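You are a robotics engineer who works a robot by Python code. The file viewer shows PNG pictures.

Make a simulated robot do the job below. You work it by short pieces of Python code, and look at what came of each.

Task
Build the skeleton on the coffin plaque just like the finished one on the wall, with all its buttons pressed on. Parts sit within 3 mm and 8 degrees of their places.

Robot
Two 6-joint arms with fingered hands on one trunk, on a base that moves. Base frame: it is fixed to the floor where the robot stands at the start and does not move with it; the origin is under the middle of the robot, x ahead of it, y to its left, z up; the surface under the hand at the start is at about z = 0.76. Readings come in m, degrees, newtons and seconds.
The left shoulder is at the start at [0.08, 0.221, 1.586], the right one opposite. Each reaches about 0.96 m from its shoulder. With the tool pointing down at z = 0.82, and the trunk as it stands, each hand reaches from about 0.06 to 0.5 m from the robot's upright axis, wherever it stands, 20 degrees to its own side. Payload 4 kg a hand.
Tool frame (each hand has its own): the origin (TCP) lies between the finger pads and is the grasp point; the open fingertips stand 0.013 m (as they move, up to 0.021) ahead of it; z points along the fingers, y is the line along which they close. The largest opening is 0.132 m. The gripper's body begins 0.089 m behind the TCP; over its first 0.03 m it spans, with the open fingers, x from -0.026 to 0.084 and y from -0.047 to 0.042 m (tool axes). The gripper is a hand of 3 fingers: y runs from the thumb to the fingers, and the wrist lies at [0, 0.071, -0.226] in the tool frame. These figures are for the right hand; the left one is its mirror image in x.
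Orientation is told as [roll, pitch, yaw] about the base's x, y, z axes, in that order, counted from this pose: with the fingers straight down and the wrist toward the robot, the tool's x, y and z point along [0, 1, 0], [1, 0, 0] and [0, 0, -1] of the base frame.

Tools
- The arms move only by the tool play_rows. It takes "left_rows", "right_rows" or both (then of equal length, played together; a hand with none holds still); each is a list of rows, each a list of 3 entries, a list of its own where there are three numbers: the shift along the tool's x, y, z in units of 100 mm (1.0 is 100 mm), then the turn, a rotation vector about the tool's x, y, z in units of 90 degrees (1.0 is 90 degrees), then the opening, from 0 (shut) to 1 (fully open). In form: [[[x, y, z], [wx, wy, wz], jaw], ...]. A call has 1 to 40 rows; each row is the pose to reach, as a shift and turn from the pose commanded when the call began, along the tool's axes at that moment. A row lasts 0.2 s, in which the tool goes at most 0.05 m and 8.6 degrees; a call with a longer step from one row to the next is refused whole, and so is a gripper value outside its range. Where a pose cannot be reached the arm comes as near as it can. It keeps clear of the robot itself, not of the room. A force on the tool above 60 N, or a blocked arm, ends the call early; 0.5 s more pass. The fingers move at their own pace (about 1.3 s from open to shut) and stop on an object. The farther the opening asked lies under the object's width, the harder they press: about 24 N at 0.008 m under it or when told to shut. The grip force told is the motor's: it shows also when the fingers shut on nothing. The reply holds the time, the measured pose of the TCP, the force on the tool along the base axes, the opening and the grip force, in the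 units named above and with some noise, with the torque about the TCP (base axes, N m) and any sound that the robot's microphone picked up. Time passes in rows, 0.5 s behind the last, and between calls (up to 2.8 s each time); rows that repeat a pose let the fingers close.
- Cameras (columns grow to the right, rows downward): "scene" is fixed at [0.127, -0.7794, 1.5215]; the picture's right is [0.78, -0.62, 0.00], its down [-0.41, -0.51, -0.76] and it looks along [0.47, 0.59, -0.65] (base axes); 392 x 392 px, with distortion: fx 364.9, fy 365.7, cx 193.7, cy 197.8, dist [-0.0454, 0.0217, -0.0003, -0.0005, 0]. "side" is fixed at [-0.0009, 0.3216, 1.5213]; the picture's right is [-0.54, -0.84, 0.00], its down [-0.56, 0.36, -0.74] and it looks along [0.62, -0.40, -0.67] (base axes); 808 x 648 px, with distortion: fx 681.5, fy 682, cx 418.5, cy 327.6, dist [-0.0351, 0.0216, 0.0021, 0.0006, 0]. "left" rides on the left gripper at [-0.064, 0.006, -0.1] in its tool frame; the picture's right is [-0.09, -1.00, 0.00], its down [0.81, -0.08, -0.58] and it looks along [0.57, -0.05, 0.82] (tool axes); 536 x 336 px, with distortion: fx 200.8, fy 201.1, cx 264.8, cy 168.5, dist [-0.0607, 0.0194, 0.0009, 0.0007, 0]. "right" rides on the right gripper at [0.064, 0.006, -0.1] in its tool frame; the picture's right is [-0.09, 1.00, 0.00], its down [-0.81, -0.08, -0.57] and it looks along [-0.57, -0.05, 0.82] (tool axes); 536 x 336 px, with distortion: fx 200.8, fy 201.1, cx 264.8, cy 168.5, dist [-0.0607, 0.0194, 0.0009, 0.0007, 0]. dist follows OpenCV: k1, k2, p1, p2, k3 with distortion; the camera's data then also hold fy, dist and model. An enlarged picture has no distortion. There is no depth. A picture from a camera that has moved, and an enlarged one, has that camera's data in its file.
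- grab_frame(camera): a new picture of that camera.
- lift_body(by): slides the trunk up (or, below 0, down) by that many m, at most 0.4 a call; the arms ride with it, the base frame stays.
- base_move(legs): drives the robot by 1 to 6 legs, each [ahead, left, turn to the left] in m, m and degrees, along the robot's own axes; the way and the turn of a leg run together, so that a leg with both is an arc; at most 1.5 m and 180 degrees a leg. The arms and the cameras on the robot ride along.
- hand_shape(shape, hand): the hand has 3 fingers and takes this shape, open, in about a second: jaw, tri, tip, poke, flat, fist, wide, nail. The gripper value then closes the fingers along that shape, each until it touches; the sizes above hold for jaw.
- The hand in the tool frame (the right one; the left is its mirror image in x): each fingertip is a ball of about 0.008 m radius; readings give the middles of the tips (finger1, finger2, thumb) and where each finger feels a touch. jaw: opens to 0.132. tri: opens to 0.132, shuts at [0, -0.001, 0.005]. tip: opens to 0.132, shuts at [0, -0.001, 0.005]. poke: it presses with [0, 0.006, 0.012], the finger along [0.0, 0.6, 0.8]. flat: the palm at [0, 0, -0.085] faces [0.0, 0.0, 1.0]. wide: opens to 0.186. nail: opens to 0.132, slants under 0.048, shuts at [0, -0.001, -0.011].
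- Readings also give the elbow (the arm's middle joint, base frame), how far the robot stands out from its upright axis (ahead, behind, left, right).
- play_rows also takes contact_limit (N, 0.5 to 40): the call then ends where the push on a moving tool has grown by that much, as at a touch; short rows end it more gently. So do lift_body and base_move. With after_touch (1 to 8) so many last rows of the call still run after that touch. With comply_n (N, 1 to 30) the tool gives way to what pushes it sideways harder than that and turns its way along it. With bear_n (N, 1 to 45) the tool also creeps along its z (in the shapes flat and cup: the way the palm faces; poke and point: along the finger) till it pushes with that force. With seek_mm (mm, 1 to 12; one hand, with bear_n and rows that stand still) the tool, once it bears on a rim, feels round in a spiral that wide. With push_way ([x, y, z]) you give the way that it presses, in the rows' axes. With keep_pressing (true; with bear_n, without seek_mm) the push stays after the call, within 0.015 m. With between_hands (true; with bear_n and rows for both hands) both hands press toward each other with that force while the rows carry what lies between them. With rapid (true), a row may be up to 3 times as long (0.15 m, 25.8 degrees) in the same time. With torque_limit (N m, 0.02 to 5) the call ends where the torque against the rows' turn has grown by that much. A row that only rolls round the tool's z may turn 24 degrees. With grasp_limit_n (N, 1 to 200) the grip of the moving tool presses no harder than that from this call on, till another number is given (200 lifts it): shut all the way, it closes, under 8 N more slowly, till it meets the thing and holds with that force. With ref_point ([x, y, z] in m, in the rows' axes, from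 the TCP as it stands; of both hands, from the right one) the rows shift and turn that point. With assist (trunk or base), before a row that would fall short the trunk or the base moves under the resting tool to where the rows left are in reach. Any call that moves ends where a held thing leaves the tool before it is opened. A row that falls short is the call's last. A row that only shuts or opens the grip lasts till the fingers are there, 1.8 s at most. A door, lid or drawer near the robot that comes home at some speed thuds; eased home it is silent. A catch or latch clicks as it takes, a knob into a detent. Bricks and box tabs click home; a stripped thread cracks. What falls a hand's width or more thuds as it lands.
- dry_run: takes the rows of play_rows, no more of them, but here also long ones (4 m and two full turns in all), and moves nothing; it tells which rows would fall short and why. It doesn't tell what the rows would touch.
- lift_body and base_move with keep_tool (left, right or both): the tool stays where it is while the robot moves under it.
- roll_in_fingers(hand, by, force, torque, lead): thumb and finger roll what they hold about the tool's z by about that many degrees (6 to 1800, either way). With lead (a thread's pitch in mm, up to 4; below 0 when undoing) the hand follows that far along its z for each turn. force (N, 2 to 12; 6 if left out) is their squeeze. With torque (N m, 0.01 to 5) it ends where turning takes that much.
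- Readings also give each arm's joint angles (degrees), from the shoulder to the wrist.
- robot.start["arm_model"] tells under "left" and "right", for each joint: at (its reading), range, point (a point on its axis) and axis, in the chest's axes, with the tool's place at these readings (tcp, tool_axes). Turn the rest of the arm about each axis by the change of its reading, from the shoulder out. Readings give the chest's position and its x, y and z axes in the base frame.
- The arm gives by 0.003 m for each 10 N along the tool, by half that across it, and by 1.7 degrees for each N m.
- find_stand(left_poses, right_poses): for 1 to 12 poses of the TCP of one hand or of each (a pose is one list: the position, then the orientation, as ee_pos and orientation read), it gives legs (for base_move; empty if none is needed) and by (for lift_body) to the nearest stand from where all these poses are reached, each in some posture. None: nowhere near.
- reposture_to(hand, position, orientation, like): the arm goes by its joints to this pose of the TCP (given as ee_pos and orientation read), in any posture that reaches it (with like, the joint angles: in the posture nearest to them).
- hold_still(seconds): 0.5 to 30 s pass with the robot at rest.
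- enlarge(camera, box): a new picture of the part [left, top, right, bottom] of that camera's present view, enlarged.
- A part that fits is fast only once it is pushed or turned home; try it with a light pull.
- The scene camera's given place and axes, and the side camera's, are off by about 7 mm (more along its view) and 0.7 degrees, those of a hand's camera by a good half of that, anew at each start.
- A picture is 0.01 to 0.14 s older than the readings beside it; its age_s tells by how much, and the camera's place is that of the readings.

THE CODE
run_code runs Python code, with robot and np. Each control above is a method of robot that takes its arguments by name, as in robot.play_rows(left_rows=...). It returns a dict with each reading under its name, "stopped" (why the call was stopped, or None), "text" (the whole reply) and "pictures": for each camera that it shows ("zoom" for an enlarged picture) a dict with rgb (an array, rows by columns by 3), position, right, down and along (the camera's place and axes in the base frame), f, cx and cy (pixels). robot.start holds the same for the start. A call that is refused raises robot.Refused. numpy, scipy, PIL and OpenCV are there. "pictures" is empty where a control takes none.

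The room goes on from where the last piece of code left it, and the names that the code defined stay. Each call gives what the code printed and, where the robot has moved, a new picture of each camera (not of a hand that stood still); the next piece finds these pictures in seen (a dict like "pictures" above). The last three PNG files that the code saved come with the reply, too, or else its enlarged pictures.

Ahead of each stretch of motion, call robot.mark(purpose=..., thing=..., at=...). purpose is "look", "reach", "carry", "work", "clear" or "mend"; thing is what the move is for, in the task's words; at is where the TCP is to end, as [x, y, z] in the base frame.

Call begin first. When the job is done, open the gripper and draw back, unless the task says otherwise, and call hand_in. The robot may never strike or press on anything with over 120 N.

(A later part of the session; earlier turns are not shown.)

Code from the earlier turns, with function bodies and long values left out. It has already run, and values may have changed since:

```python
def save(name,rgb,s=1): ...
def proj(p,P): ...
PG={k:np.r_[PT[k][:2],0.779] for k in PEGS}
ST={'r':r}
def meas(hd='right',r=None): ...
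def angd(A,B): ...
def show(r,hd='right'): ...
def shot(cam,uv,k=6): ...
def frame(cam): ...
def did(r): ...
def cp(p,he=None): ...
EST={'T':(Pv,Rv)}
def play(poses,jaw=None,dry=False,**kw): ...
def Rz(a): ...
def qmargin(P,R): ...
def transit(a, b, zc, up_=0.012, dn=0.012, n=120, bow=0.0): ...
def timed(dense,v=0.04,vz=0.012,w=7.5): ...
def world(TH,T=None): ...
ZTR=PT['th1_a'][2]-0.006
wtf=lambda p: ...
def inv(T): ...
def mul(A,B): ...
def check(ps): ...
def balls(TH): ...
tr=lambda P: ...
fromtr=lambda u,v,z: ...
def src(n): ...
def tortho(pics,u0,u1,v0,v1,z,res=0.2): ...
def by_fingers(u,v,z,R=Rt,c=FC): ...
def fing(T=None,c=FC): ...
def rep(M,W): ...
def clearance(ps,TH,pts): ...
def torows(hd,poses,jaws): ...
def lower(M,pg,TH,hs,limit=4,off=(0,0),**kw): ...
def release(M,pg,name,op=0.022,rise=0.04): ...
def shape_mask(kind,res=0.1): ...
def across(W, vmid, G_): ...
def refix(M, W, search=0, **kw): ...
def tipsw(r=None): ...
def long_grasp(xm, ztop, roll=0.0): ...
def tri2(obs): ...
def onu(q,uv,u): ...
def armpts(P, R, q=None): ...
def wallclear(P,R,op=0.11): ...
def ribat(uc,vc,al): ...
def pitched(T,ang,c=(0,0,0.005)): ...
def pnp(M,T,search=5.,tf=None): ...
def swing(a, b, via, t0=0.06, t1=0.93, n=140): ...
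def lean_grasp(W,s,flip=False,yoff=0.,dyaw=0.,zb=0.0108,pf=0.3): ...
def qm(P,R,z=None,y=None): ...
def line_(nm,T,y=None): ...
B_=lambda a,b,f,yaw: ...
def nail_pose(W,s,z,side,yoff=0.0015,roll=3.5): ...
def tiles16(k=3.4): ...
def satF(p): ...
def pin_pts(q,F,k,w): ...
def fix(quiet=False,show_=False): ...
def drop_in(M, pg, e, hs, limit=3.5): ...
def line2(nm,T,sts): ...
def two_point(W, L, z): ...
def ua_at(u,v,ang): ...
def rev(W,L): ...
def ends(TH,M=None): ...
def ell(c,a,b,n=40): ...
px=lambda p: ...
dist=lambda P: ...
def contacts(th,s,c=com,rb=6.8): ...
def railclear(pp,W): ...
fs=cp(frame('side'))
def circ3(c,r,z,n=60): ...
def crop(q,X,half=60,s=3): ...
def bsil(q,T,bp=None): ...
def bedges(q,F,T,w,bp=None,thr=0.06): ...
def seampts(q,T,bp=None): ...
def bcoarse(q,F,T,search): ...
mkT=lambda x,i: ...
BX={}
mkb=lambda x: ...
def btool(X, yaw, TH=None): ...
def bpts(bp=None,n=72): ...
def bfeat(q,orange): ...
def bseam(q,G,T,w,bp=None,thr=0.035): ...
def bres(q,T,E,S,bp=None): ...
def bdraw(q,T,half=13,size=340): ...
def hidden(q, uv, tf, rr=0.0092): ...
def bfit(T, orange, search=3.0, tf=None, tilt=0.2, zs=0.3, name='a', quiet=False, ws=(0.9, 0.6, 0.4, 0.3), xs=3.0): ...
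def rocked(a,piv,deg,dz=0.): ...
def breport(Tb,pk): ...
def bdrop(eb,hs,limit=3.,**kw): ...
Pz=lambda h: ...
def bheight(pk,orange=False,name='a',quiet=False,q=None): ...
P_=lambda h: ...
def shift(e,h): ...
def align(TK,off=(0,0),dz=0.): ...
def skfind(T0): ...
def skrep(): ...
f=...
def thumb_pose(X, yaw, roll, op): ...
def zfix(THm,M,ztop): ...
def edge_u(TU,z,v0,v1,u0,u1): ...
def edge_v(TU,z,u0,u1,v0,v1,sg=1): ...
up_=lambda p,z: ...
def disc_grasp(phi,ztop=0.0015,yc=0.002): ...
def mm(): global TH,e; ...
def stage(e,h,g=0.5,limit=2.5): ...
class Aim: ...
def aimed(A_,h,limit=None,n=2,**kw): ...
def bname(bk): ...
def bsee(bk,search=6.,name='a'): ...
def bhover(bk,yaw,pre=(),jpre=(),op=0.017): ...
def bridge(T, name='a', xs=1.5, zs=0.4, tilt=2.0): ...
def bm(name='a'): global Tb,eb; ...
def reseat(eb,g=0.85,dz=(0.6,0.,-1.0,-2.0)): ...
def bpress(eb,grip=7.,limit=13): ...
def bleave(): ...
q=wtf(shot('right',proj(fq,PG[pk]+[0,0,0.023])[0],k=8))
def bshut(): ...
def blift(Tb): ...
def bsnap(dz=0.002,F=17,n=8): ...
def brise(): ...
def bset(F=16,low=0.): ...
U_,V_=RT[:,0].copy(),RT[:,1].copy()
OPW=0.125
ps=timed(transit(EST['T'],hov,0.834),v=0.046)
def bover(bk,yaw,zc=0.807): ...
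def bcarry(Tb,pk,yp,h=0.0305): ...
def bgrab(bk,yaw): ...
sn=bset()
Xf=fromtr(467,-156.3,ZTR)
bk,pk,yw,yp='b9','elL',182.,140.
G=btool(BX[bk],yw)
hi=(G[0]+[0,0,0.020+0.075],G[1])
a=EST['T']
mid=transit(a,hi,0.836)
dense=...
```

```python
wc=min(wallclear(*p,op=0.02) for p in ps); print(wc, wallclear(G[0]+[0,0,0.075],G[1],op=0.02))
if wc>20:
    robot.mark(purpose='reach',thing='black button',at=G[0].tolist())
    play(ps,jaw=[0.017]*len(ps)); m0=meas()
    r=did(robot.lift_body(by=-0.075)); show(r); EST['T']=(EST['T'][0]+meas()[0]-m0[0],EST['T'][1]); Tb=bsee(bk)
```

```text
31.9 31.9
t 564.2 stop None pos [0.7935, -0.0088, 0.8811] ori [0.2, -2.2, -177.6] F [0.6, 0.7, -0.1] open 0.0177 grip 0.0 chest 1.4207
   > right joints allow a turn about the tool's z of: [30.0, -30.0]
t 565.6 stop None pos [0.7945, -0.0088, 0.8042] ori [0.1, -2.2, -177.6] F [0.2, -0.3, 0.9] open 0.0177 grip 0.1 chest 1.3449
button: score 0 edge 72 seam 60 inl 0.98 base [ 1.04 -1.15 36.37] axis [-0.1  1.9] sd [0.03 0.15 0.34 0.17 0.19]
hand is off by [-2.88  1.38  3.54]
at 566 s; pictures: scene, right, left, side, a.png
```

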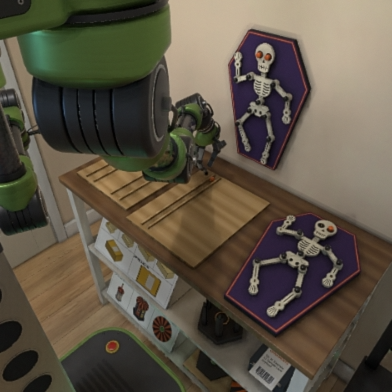

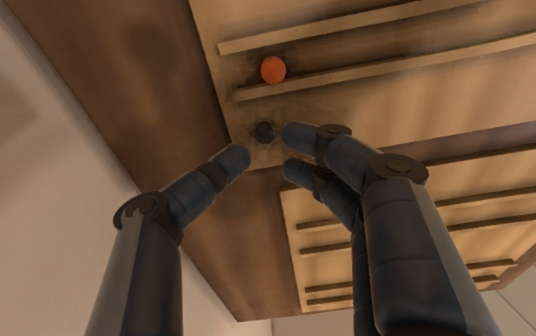

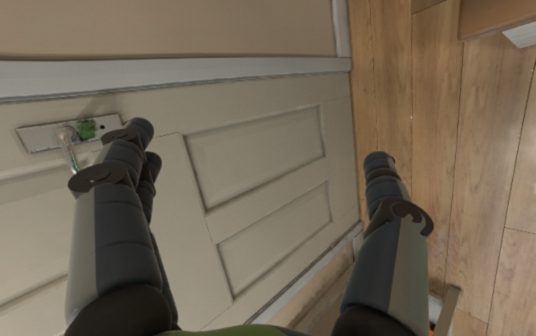

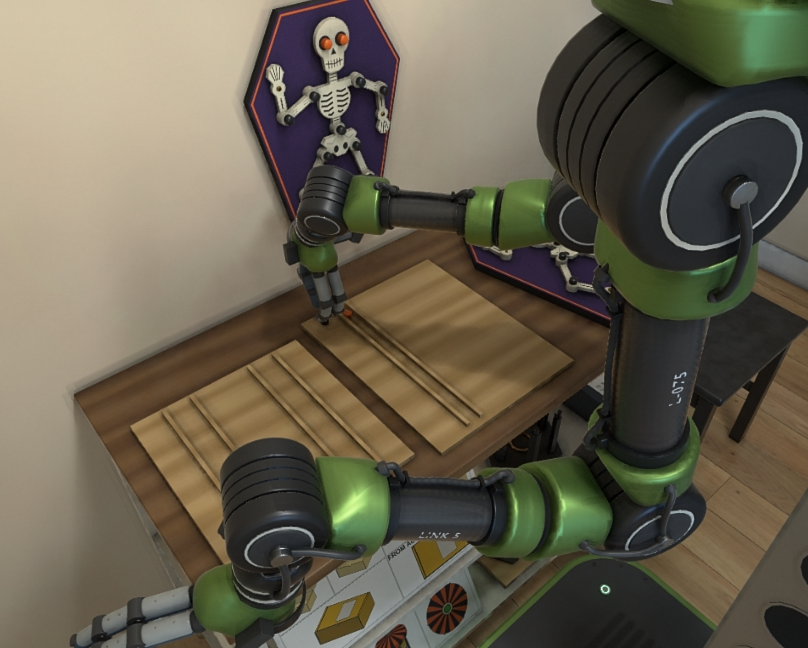

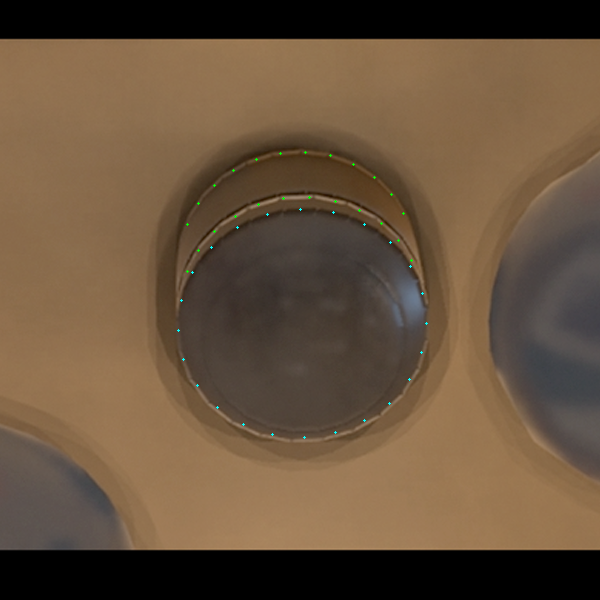

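```python
To2=bfit(mul(inv(EST['T']),(BX['o2'],np.eye(3))),True,search=5.,zs=3.,name=None,quiet=True); To2=bfit(To2,True,search=0,zs=3.,name=None); W=world(To2); print(tr(W[0]),W[0][2])
pics=[wtf(p) for p in tiles16()]
save('a',tortho(pics,740,820,-190,-85,ZTR,res=0.15)); save('b',tortho(pics,740,820,-190,-85,ZTR+0.008,res=0.15))
```

```text
button: score 0 edge 66 seam 24 inl 0.98 base [40.51  7.35 34.54] axis [0.  1.9] sd [0.03 0.05 0.3  0.2  0.2 ]
[ 771.0965 -153.9087] 0.7710617292689346
at 566 s; pictures: a.png, b.png
```

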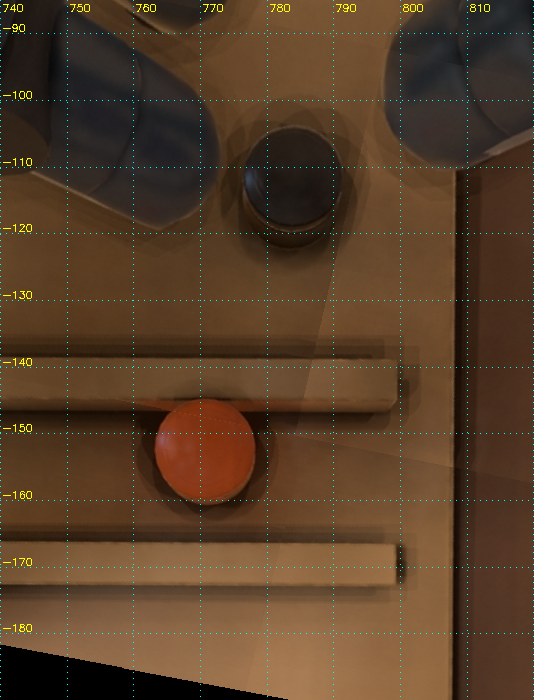

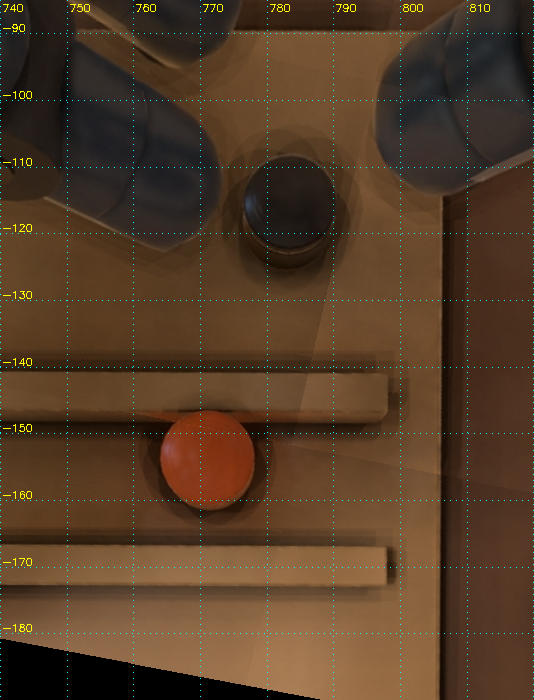

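```python
EST['T']=(EST['T'][0]+[0.0005,-0.0002,0],EST['T'][1])
Tb=bgrab(bk,yw)
if Tb is not None:
    Tb,ok=blift(Tb); print(ok)
    if ok: Tb,eb=bcarry(Tb,pk,yp)
```

```text
t 567.6 stop stopped in row 6 (right hand): the force on the tool changed by as much as was asked; the commanded pose now lies on the row's line, as far along as the tool got pos [0.7941, -0.0093, 0.7847] ori [0.2, -2.0, -177.5] F [-0.7, -0.1, 3.2] open 0.013 grip 0.1 chest 1.3456
   > right_touch: [-, -, [-0.0005, -0.0162, 0.0151]]
   > right joints allow a turn about the tool's z of: [20.0, -30.0]
   > stopped in row 6 (right hand): the force on the tool changed by as much as was asked; the commanded pose now lies on the row's line, as far along as the tool got
t 568.8 stop None pos [0.796, -0.0096, 0.7837] ori [0.2, -2.0, -177.5] F [1.1, 0.9, 1.7] open 0.0046 grip 1.4 chest 1.3456
   > left_mean force: [-0.15, -0.09, -0.27]
   > right_mean force: [0.77, 0.14, 2.63]
   > right_touch: [[0.0061, 0.007, 0.0051], [-0.006, 0.0054, 0.0064], [0.0001, -0.0073, 0.0087]]
   > right joints allow a turn about the tool's z of: [20.0, -30.0]
button: score 0 edge 34 seam 34 inl 0.96 base [-0.14  1.91 15.25] axis [0.1 1.9] sd [0.25 0.05 0.47 0.97 0.49]
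balls in part [[12.4, -9.1, 9.4], [-12.0, -6.6, 10.9], [0.6, 13.4, 11.5]]
t 569.7 stop None pos [0.7939, -0.0095, 0.7904] ori [0.1, -2.1, -177.7] F [0.2, -0.4, 0.2] open 0.0045 grip 2.0 chest 1.3456
   > right_touch: [[0.006, 0.0072, 0.0078], [-0.0059, 0.005, 0.0061], [0.0011, -0.0043, 0.005]]
   > right joints allow a turn about the tool's z of: [20.0, -30.0]
button: score 0 edge 35 seam 36 inl 0.99 base [-0.29  1.58 14.88] axis [3.4 5.2] sd [0.2  0.05 0.42 1.   0.56]
balls in part [[12.0, -8.9, 10.2], [-12.4, -6.4, 10.2], [0.2, 13.7, 10.4]]
False
at 570 s; pictures: scene, right, side, a.png, b.png
```

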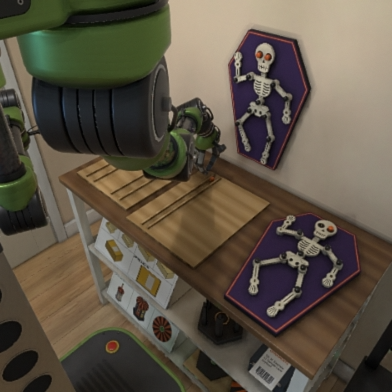

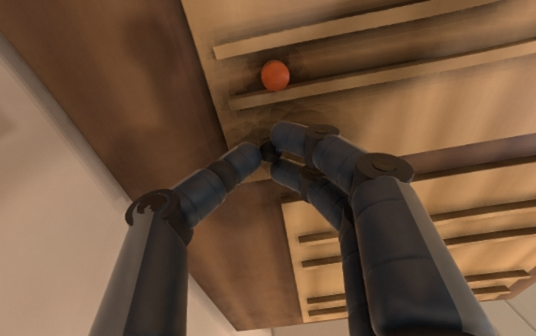

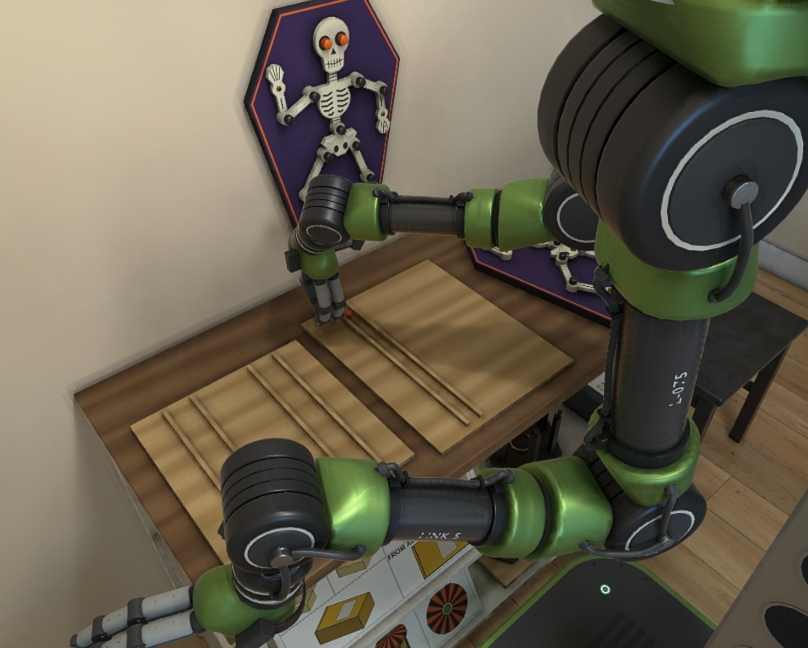

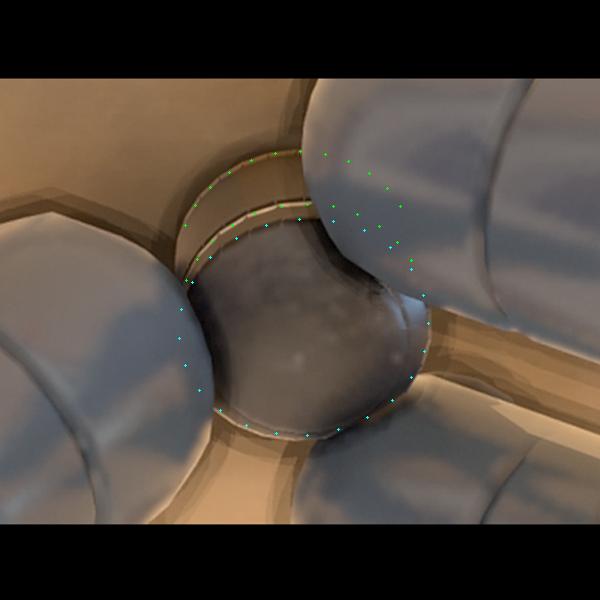

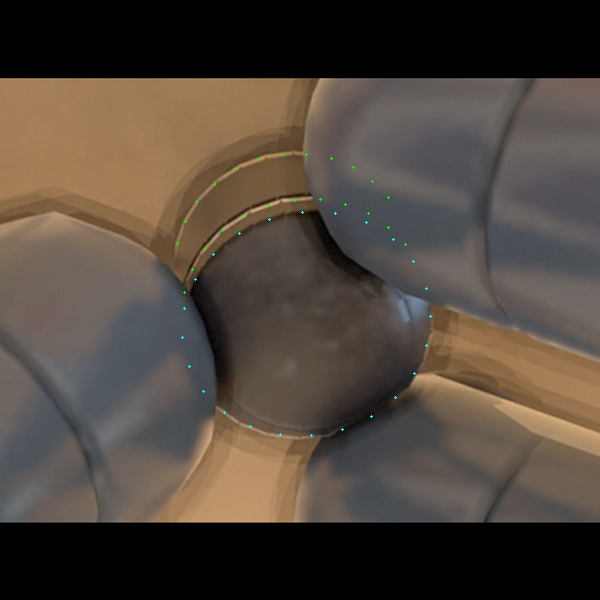

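```python
show(did(robot.hold_still(seconds=1.0))); T2=bfit(Tb,False,search=0,zs=2.,tilt=5,name='b'); balls(T2); dd=angd(T2[1],Tb[1]); print(dd,(T2[0]-Tb[0])*1000)
tt=ST['r'].get('right_touch')
if dd<2 and np.linalg.norm(T2[0]-Tb[0])<0.0009 and ST['r']['right_opening']>0.0035: Tb,eb=bcarry(T2,pk,yp)
```

```text
t 570.7 stop None pos [0.794, -0.0095, 0.7905] ori [0.1, -2.1, -177.7] F [-0.3, -0.2, 0.3] open 0.0045 grip 1.6 chest 1.3456
   > left_mean force: [0.06, -0.09, 0.14]
   > right_mean force: [-0.27, 0.06, 0.26]
   > right_touch: [[0.006, 0.0073, 0.0062], [-0.0059, 0.0047, 0.0061], [0.0004, -0.004, 0.0058]]
button: score 0 edge 35 seam 36 inl 0.97 base [-0.25  1.59 14.81] axis [3.4 5.1] sd [0.21 0.05 0.45 1.   0.56]
balls in part [[12.0, -8.9, 10.2], [-12.5, -6.4, 10.1], [0.1, 13.7, 10.4]]
0.10077444339253776 [ 0.038   0.0191 -0.0712]
rows 14 margin 24.4 end 28.6 max tilt 6.1 | every row is in reach
t 574.0 stop None pos [0.7643, -0.3702, 0.8223] ori [3.6, -5.5, 139.6] F [0.6, 0.0, 0.5] open 0.0045 grip 1.9 chest 1.3452
   > right_touch: [[0.0065, 0.0068, 0.0086], [-0.0054, 0.0055, 0.0061], [-0.0006, -0.0038, 0.0057]]
   > right joints allow a turn about the tool's z of: [50.0, -40.0]
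fix: lines [3, 4, 5] pegs ['eyeL'] parts ['faL', 'rib', 'sk', 'uaL', 'uaR'] med 0.27 sd [0.1  0.12 0.1 ] pose [ 0.7621 -0.3698  0.8216] [  3.45  -5.35 139.36] vs est [-2.83 -2.5  -1.49]
ridge fit n 26 inl 0.96 base [-0.27  1.58 14.81] axis [3.7 5. ] change [ 0.02  0.03 -0.   -0.1   0.36]
button base vs pin [-3.16 -1.44 29.02] tilt [ 0.1 -0.5]
at 574 s; pictures: scene, right, side, b.png, a.png
```

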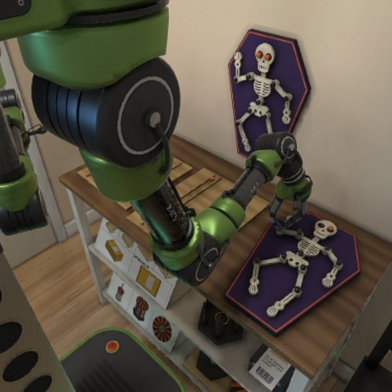

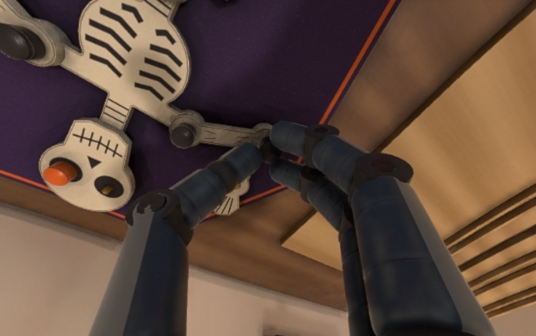

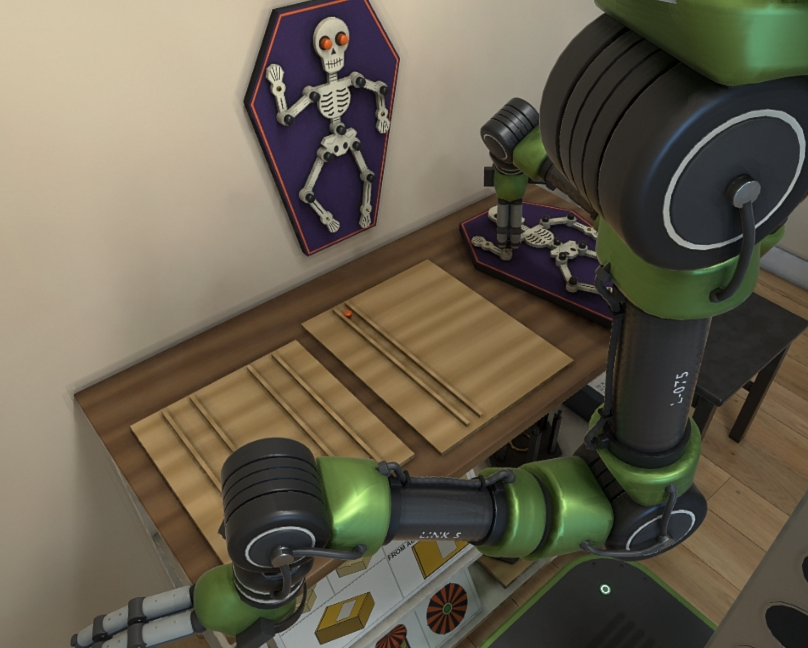

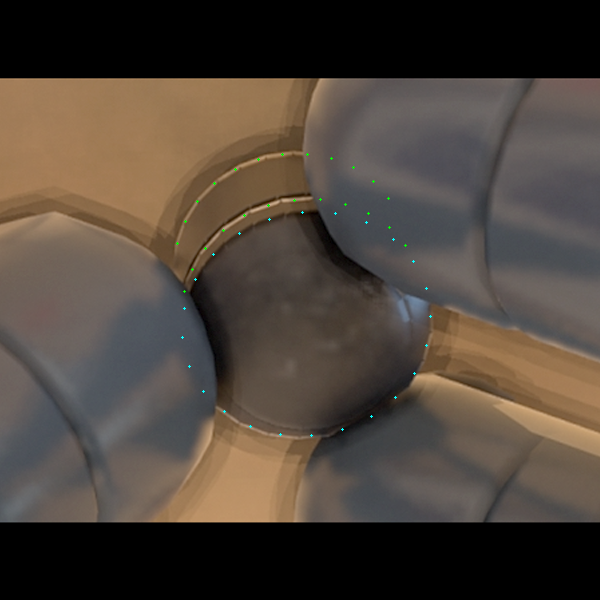

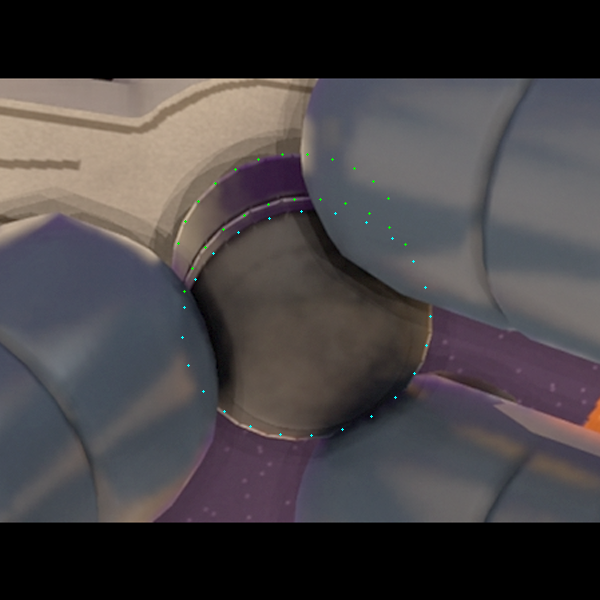

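```python
stage(eb,25.6,g=0.85); bm()
```

```text
t 575.0 stop None pos [0.7648, -0.3677, 0.8176] ori [3.6, -5.5, 139.7] F [0.4, 0.2, 0.0] open 0.0045 grip 1.4 chest 1.3452
   > right_touch: [[0.0063, 0.0069, 0.0081], [-0.0065, 0.0052, 0.006], [-0.0004, -0.0037, 0.0061]]
   > right joints allow a turn about the tool's z of: [50.0, -40.0]
ridge fit n 36 inl 1.0 base [-0.37  1.52 14.78] axis [4.5 5.5] change [-0.03  0.01  0.01  0.49  0.74]
button base vs pin [-0.58 -0.07 25.51] tilt [-0.7 -0.6]
at 575 s; pictures: scene, right, side, a.png
```

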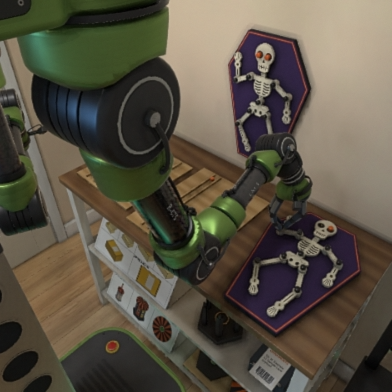

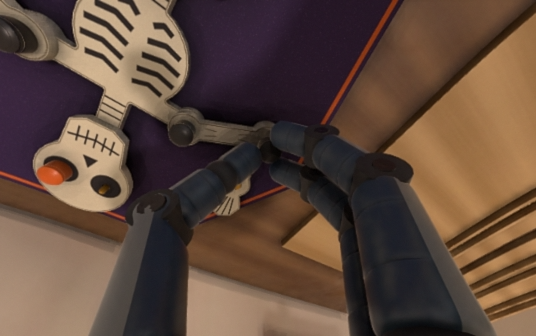

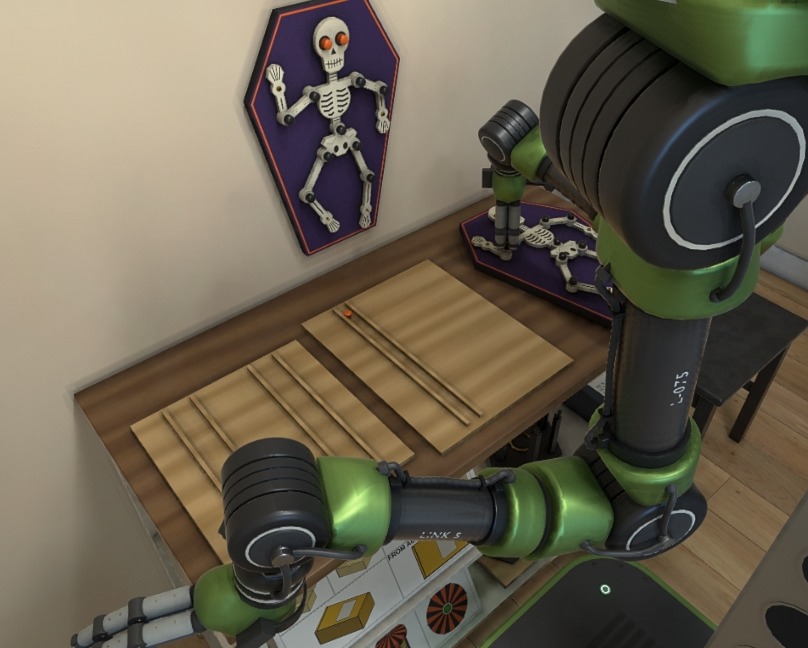

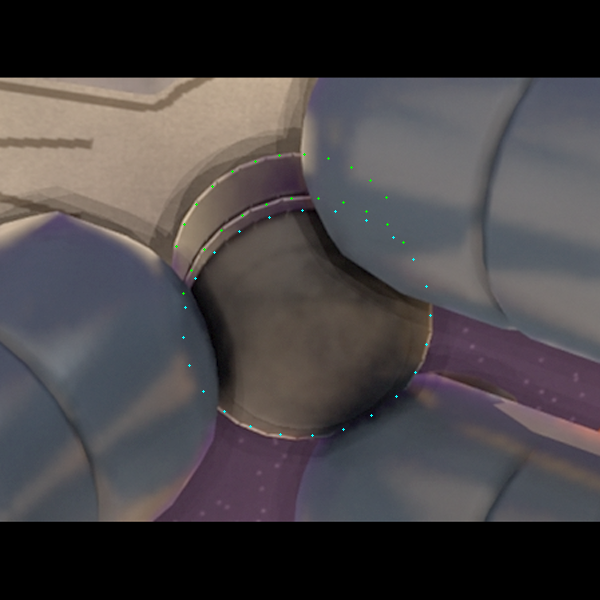

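```python
stage(eb,20.4,g=0.9); bm()
```

```text
t 576.0 stop None pos [0.7684, -0.3669, 0.814] ori [3.5, -5.3, 139.6] F [0.7, 0.6, -0.4] open 0.0045 grip 1.5 chest 1.3452
   > right_touch: [[0.0057, 0.0063, 0.0069], [-0.0057, 0.0052, 0.0074], [0.0015, -0.0043, 0.006]]
   > right joints allow a turn about the tool's z of: [50.0, -40.0]
ridge fit n 37 inl 1.0 base [ 0.29  1.33 14.68] axis [1.  7.4] change [ 0.29 -0.    0.13  1.95 -3.49]
button base vs pin [ 0.26  0.23 21.98] tilt [0.  3.3]
at 576 s; pictures: scene, right, side, a.png
```

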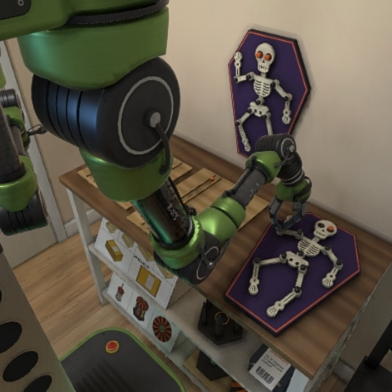

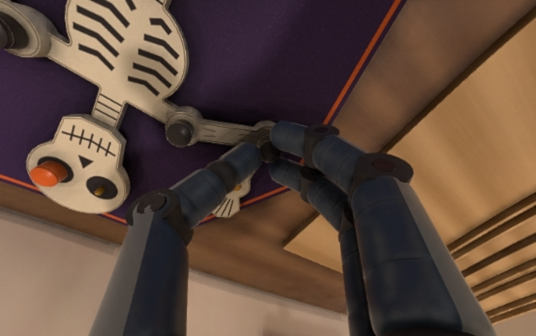

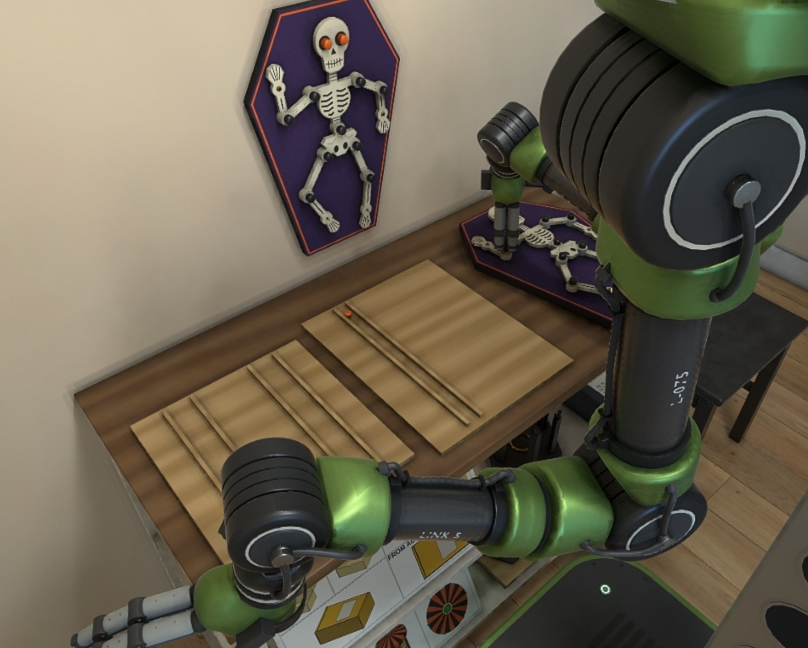

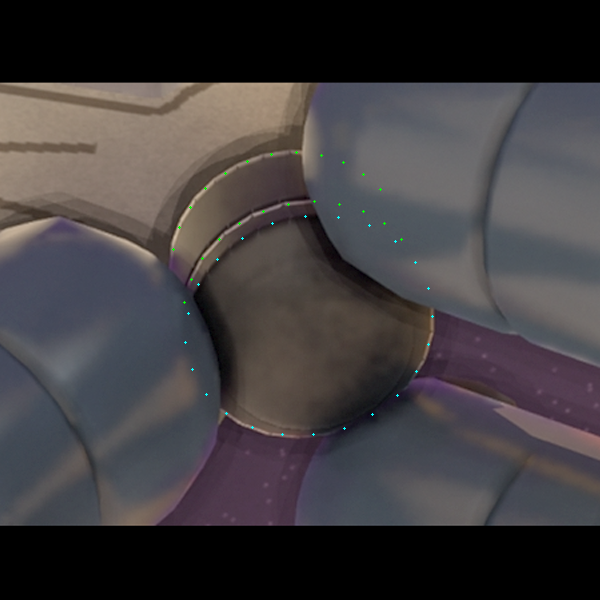

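```python
a=EST['T']; play([(a[0]+[-0.0001,-0.0002,-z],a[1]) for z in (0.0012,0.0026)],contact_limit=2.5); bm()
```

```text
t 576.8 stop None pos [0.7668, -0.3679, 0.8116] ori [3.5, -5.4, 139.6] F [0.6, -0.8, 0.8] open 0.0045 grip 1.9 chest 1.3452
   > right_touch: [[0.0057, 0.0071, 0.0083], [-0.0057, 0.0049, 0.0073], [0.0013, -0.0043, 0.0055]]
   > right joints allow a turn about the tool's z of: [50.0, -40.0]
ridge fit n 38 inl 1.0 base [ 0.17  1.29 14.67] axis [1.9 7.9] change [-0.02 -0.01 -0.    0.48  0.89]
button base vs pin [ 0.19  0.06 18.87] tilt [-0.9  2.9]
at 577 s; pictures: scene, right, side, a.png
```

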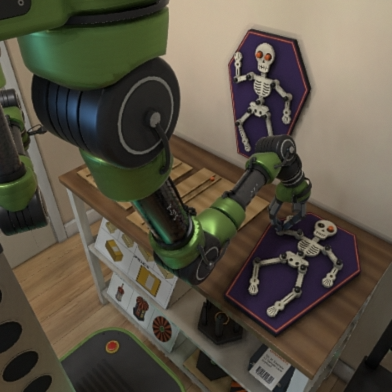

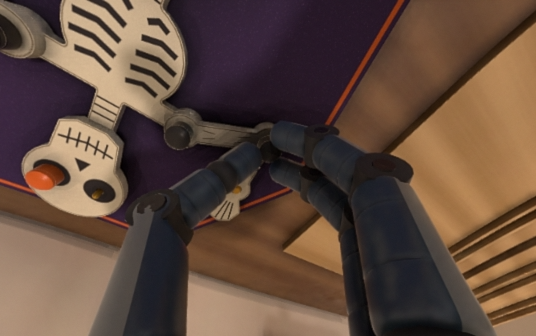

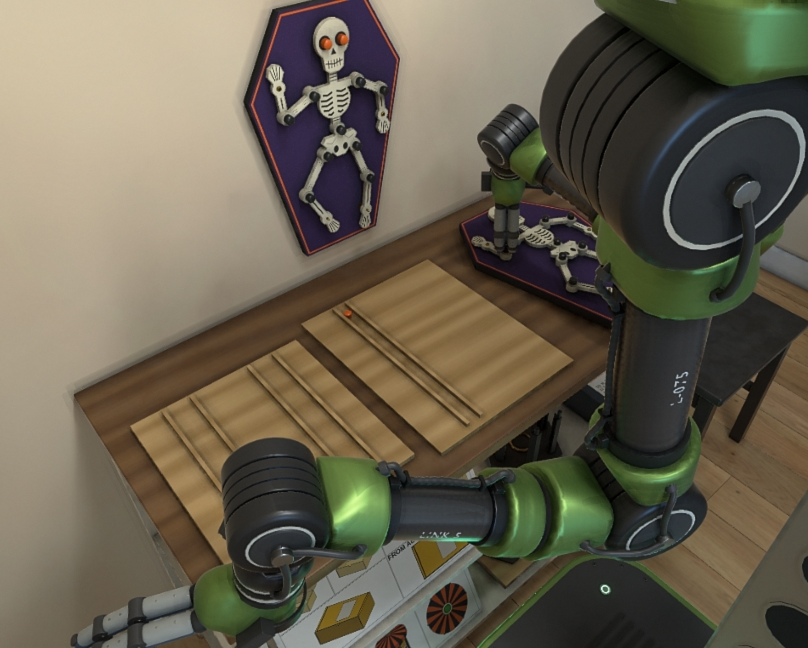

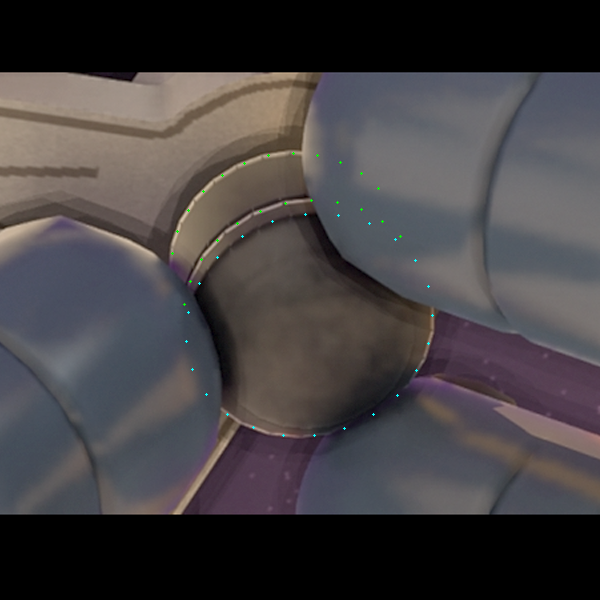

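```python
sn=bset(); print(sn)
```

```text
t 578.4 stop None pos [0.7666, -0.3694, 0.8177] ori [-0.2, -2.2, 139.8] F [-0.9, 0.8, 0.6] open 0.0103 grip 0.1 chest 1.3452
   > right joints allow a turn about the tool's z of: [50.0, -40.0]
elL button base height 17.4 side -0.0 score 0.203
hand off [-0.02  0.12  0.06]
t 580.3 stop None pos [0.7675, -0.3709, 0.8123] ori [-0.4, -1.8, 139.8] F [0.2, -4.9, 15.4] open 0.0003 grip 4.9 chest 1.3446
   > left_mean force: [0.0, -0.15, -0.1]
   > right_mean force: [0.91, -3.05, 10.81]
   > right_touch: [[0.0064, 0.002, 0.0067], -, [0.0001, -0.0004, 0.0049]]
   > right joints allow a turn about the tool's z of: [60.0, -40.0]
   > heard: snap
True
at 580 s; pictures: scene, right, side, c.png
```

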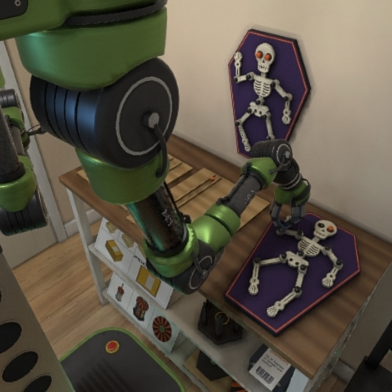

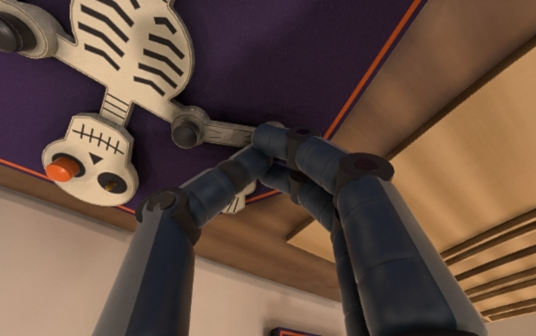

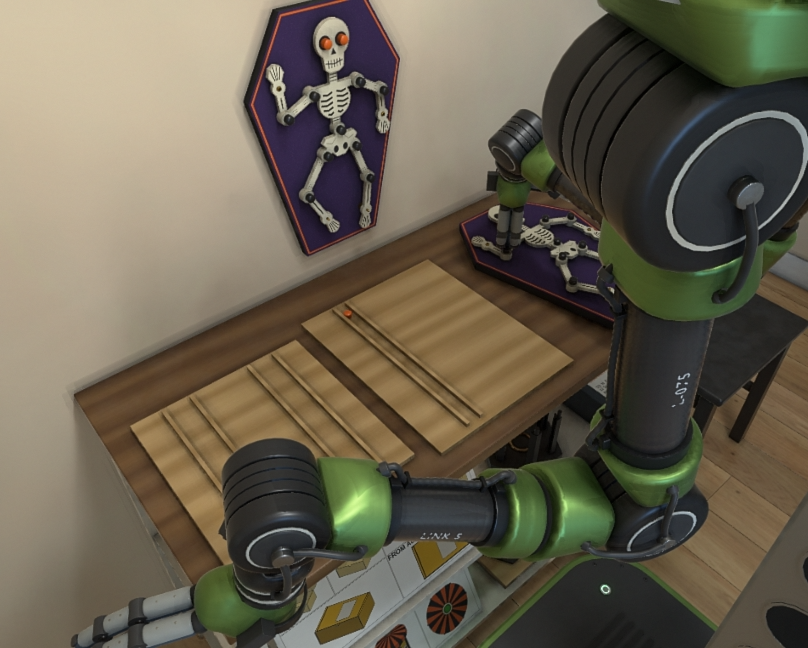

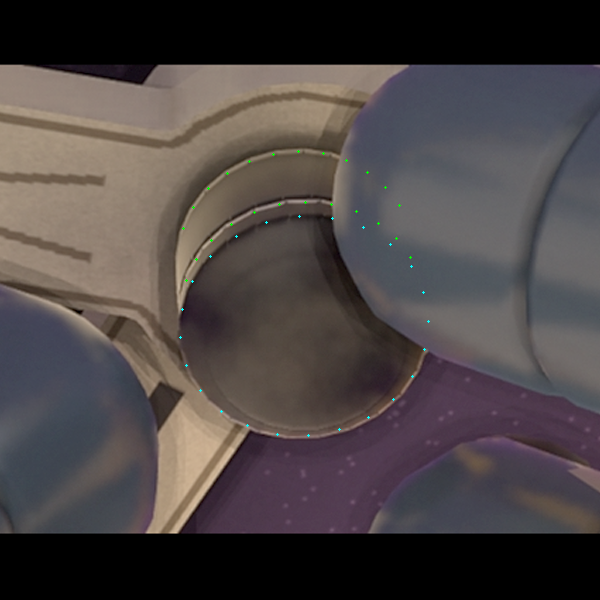

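```python
brise()
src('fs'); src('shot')
Xf=fromtr(470,-156,ZTR); f=fs(frame('side')); q=fs(shot('side',proj(f,Xf)[0],k=6))
save('a',tortho([q],440,520,-200,-110,ZTR,res=0.15)); save('b',tortho([q],440,520,-200,-110,ZTR+0.008,res=0.15))
```

```text
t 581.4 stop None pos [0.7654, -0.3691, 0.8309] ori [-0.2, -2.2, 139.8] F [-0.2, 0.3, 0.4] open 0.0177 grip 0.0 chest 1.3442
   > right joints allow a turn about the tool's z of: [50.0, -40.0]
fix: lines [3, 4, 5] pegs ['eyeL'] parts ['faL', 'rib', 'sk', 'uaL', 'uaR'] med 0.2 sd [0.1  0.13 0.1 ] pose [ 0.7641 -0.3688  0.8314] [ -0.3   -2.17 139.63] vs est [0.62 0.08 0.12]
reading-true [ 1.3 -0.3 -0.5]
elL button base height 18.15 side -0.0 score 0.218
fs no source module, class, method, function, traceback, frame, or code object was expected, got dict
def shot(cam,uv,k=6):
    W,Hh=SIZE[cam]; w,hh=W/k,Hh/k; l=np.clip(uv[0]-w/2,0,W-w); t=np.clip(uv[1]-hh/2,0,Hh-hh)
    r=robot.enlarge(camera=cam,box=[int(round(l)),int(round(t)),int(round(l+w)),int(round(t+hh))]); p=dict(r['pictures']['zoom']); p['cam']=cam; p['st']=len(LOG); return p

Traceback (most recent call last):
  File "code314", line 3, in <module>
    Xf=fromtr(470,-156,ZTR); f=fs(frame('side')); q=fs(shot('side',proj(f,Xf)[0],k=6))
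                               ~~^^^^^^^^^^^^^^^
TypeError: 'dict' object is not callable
at 581 s; pictures: scene, right, side, c.png
```

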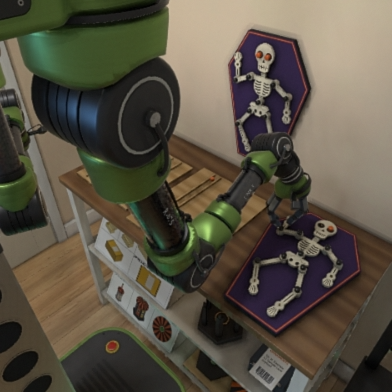

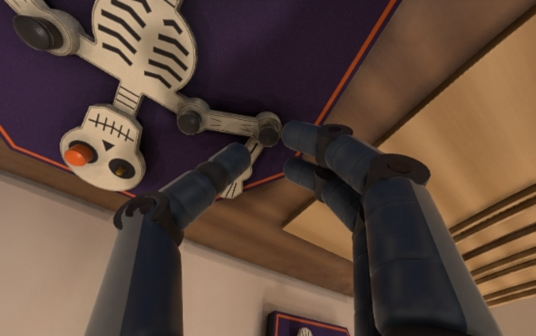

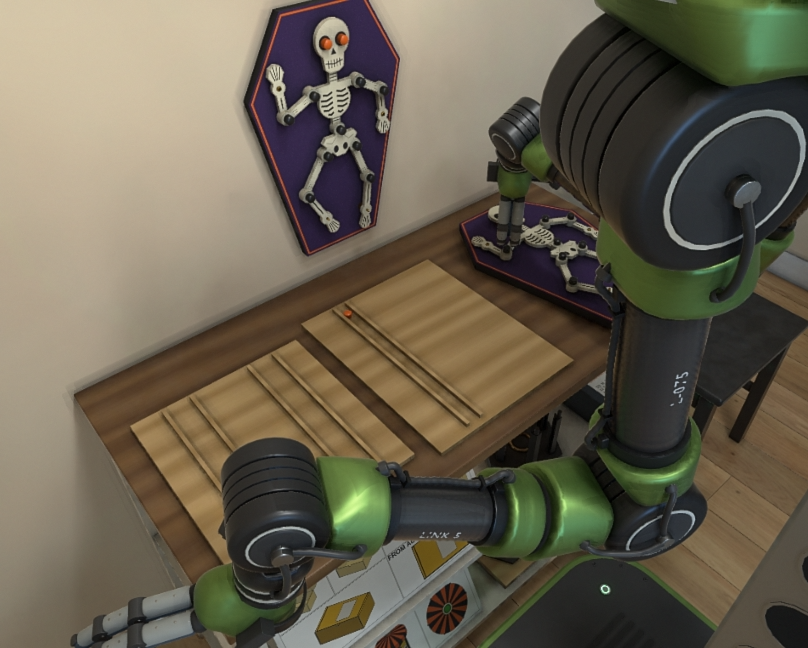

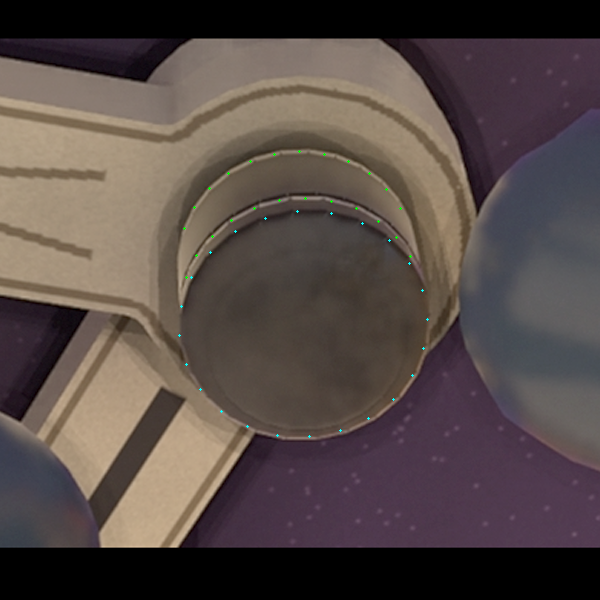

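```python
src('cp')
Xf=fromtr(470,-156,ZTR); q=cp(shot('side',proj(fs,Xf)[0],k=6)); print(q['position'],fs['position'])
save('a',tortho([q],440,520,-200,-110,ZTR,res=0.15)); save('b',tortho([q],440,520,-200,-110,ZTR+0.008,res=0.15))
```

```text
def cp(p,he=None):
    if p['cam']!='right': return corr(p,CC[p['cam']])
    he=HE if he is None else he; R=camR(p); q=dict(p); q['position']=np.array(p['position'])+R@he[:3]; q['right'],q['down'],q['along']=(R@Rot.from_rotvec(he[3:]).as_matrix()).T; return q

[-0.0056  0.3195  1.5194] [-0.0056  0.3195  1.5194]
at 581 s; pictures: a.png, b.png
```

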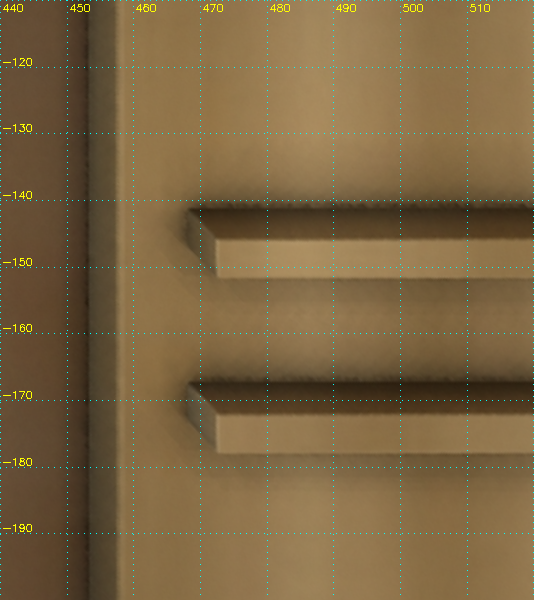

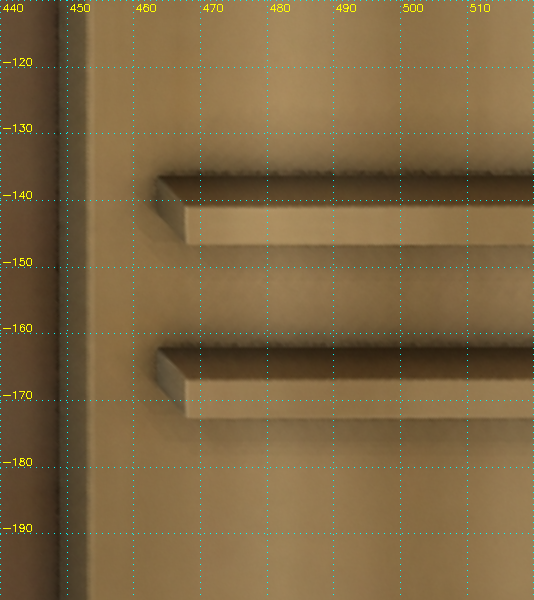

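```python
bk,pk,yw,yp='o2','eyeL',187.7,147.
BX['o2']=fromtr(771.1,-153.9,BX['o2'][2])
Xb=BX['o2']+U_*0.004+V_*0.0005+[0,0,0.0178]
hov=thumb_pose(Xb+[0,0,0.013],yw,-2,OPW); print(hov[0],qmargin(*hov))
ps=timed(transit(EST['T'],hov,0.833),v=0.046); check(ps); print(min(wallclear(*p,op=OPW) for p in ps))
robot.mark(purpose='reach',thing='orange button',at=(hov[0]-[0,0,0.013]).tolist())
play(ps,jaw=[0.017]*3+[OPW]*(len(ps)-3),grasp_limit_n=200); Tb=bsee(bk); print(ST['r']['right_fingertips'])
```

```text
[ 0.7182 -0.058   0.806 ] 31.167731110239203
rows 11 margin 29.4 end 31.2 max tilt 2.2 | every row is in reach
71.9
t 584.2 stop None pos [0.7202, -0.0599, 0.8081] ori [0.3, -1.7, -172.4] F [0.7, -0.2, 0.1] open 0.1245 grip 0.2 chest 1.3443
   > right joints allow a turn about the tool's z of: [130.0, -20.0]
button: score 0 edge 50 seam 54 inl 0.99 base [ -1.14 -67.43  34.85] axis [0.1 2.1] sd [0.14 0.16 0.3  0.19 0.19]
hand is off by [ 1.16 -1.5   0.1 ]
[[0.0123, 0.0695, 0.0051], [-0.0117, 0.0694, 0.0053], [-0.0001, -0.071, 0.0043]]
at 584 s; pictures: scene, right, side, a.png
```

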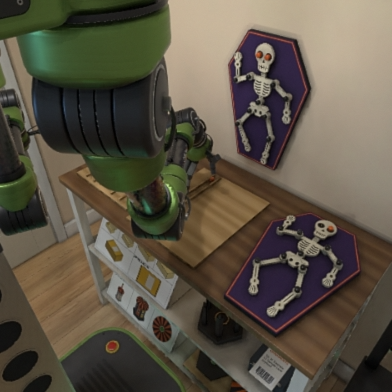

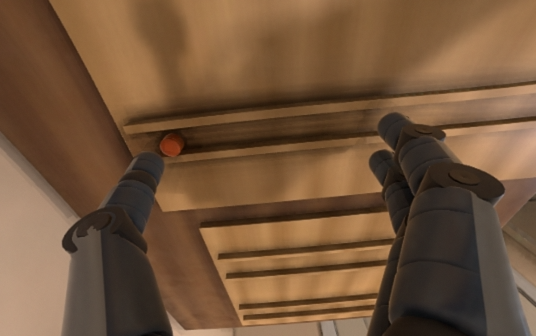

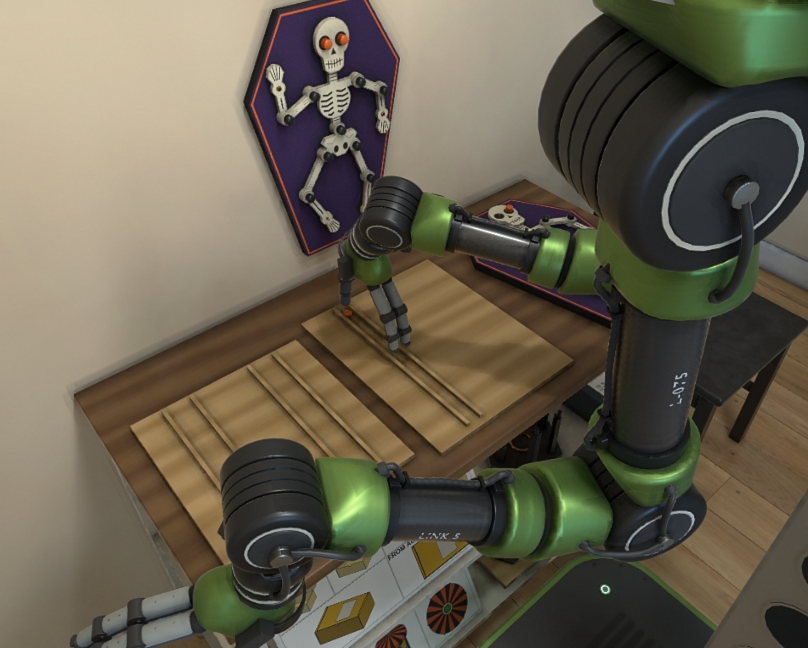

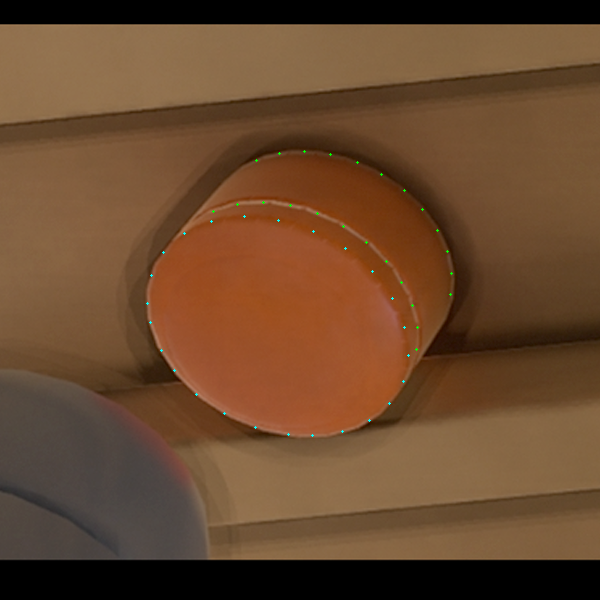

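```python
a=EST['T']; P=a[0]+V_*0.0011
r=play([(P-[0,0,z],a[1]) for z in (0.005,0.010,0.013,0.0155,0.018)],contact_limit=1.5)
Tb=bfit(mul(inv(EST['T']),(BX[bk],np.eye(3))),True,search=0,zs=2.,name=None,quiet=True,ws=(1.6,1.0,0.6,0.4)); Tb=bfit(Tb,True,search=0,zs=2.,name='a'); print(ST['r']['right_fingertips'])
```

```text
t 585.8 stop stopped in row 5 (right hand): the force on the tool changed by as much as was asked; the commanded pose now lies on the row's line, as far along as the tool got pos [0.7217, -0.0559, 0.7939] ori [0.3, -1.6, -172.4] F [0.6, 0.5, 1.3] open 0.1245 grip 0.1 chest 1.3443
   > right_touch: [-, -, [0.0009, -0.0699, 0.0113]]
   > right joints allow a turn about the tool's z of: [110.0, -20.0]
   > stopped in row 5 (right hand): the force on the tool changed by as much as was asked; the commanded pose now lies on the row's line, as far along as the tool got
button: score 0 edge 27 seam 50 inl 0.96 base [  2.16 -66.34  21.09] axis [0.4 1.7] sd [0.18 0.2  0.36 0.19 0.19]
[[0.0123, 0.0695, 0.0051], [-0.0117, 0.0694, 0.0053], [-0.001, -0.0719, 0.0042]]
at 586 s; pictures: scene, right, side, a.png
```

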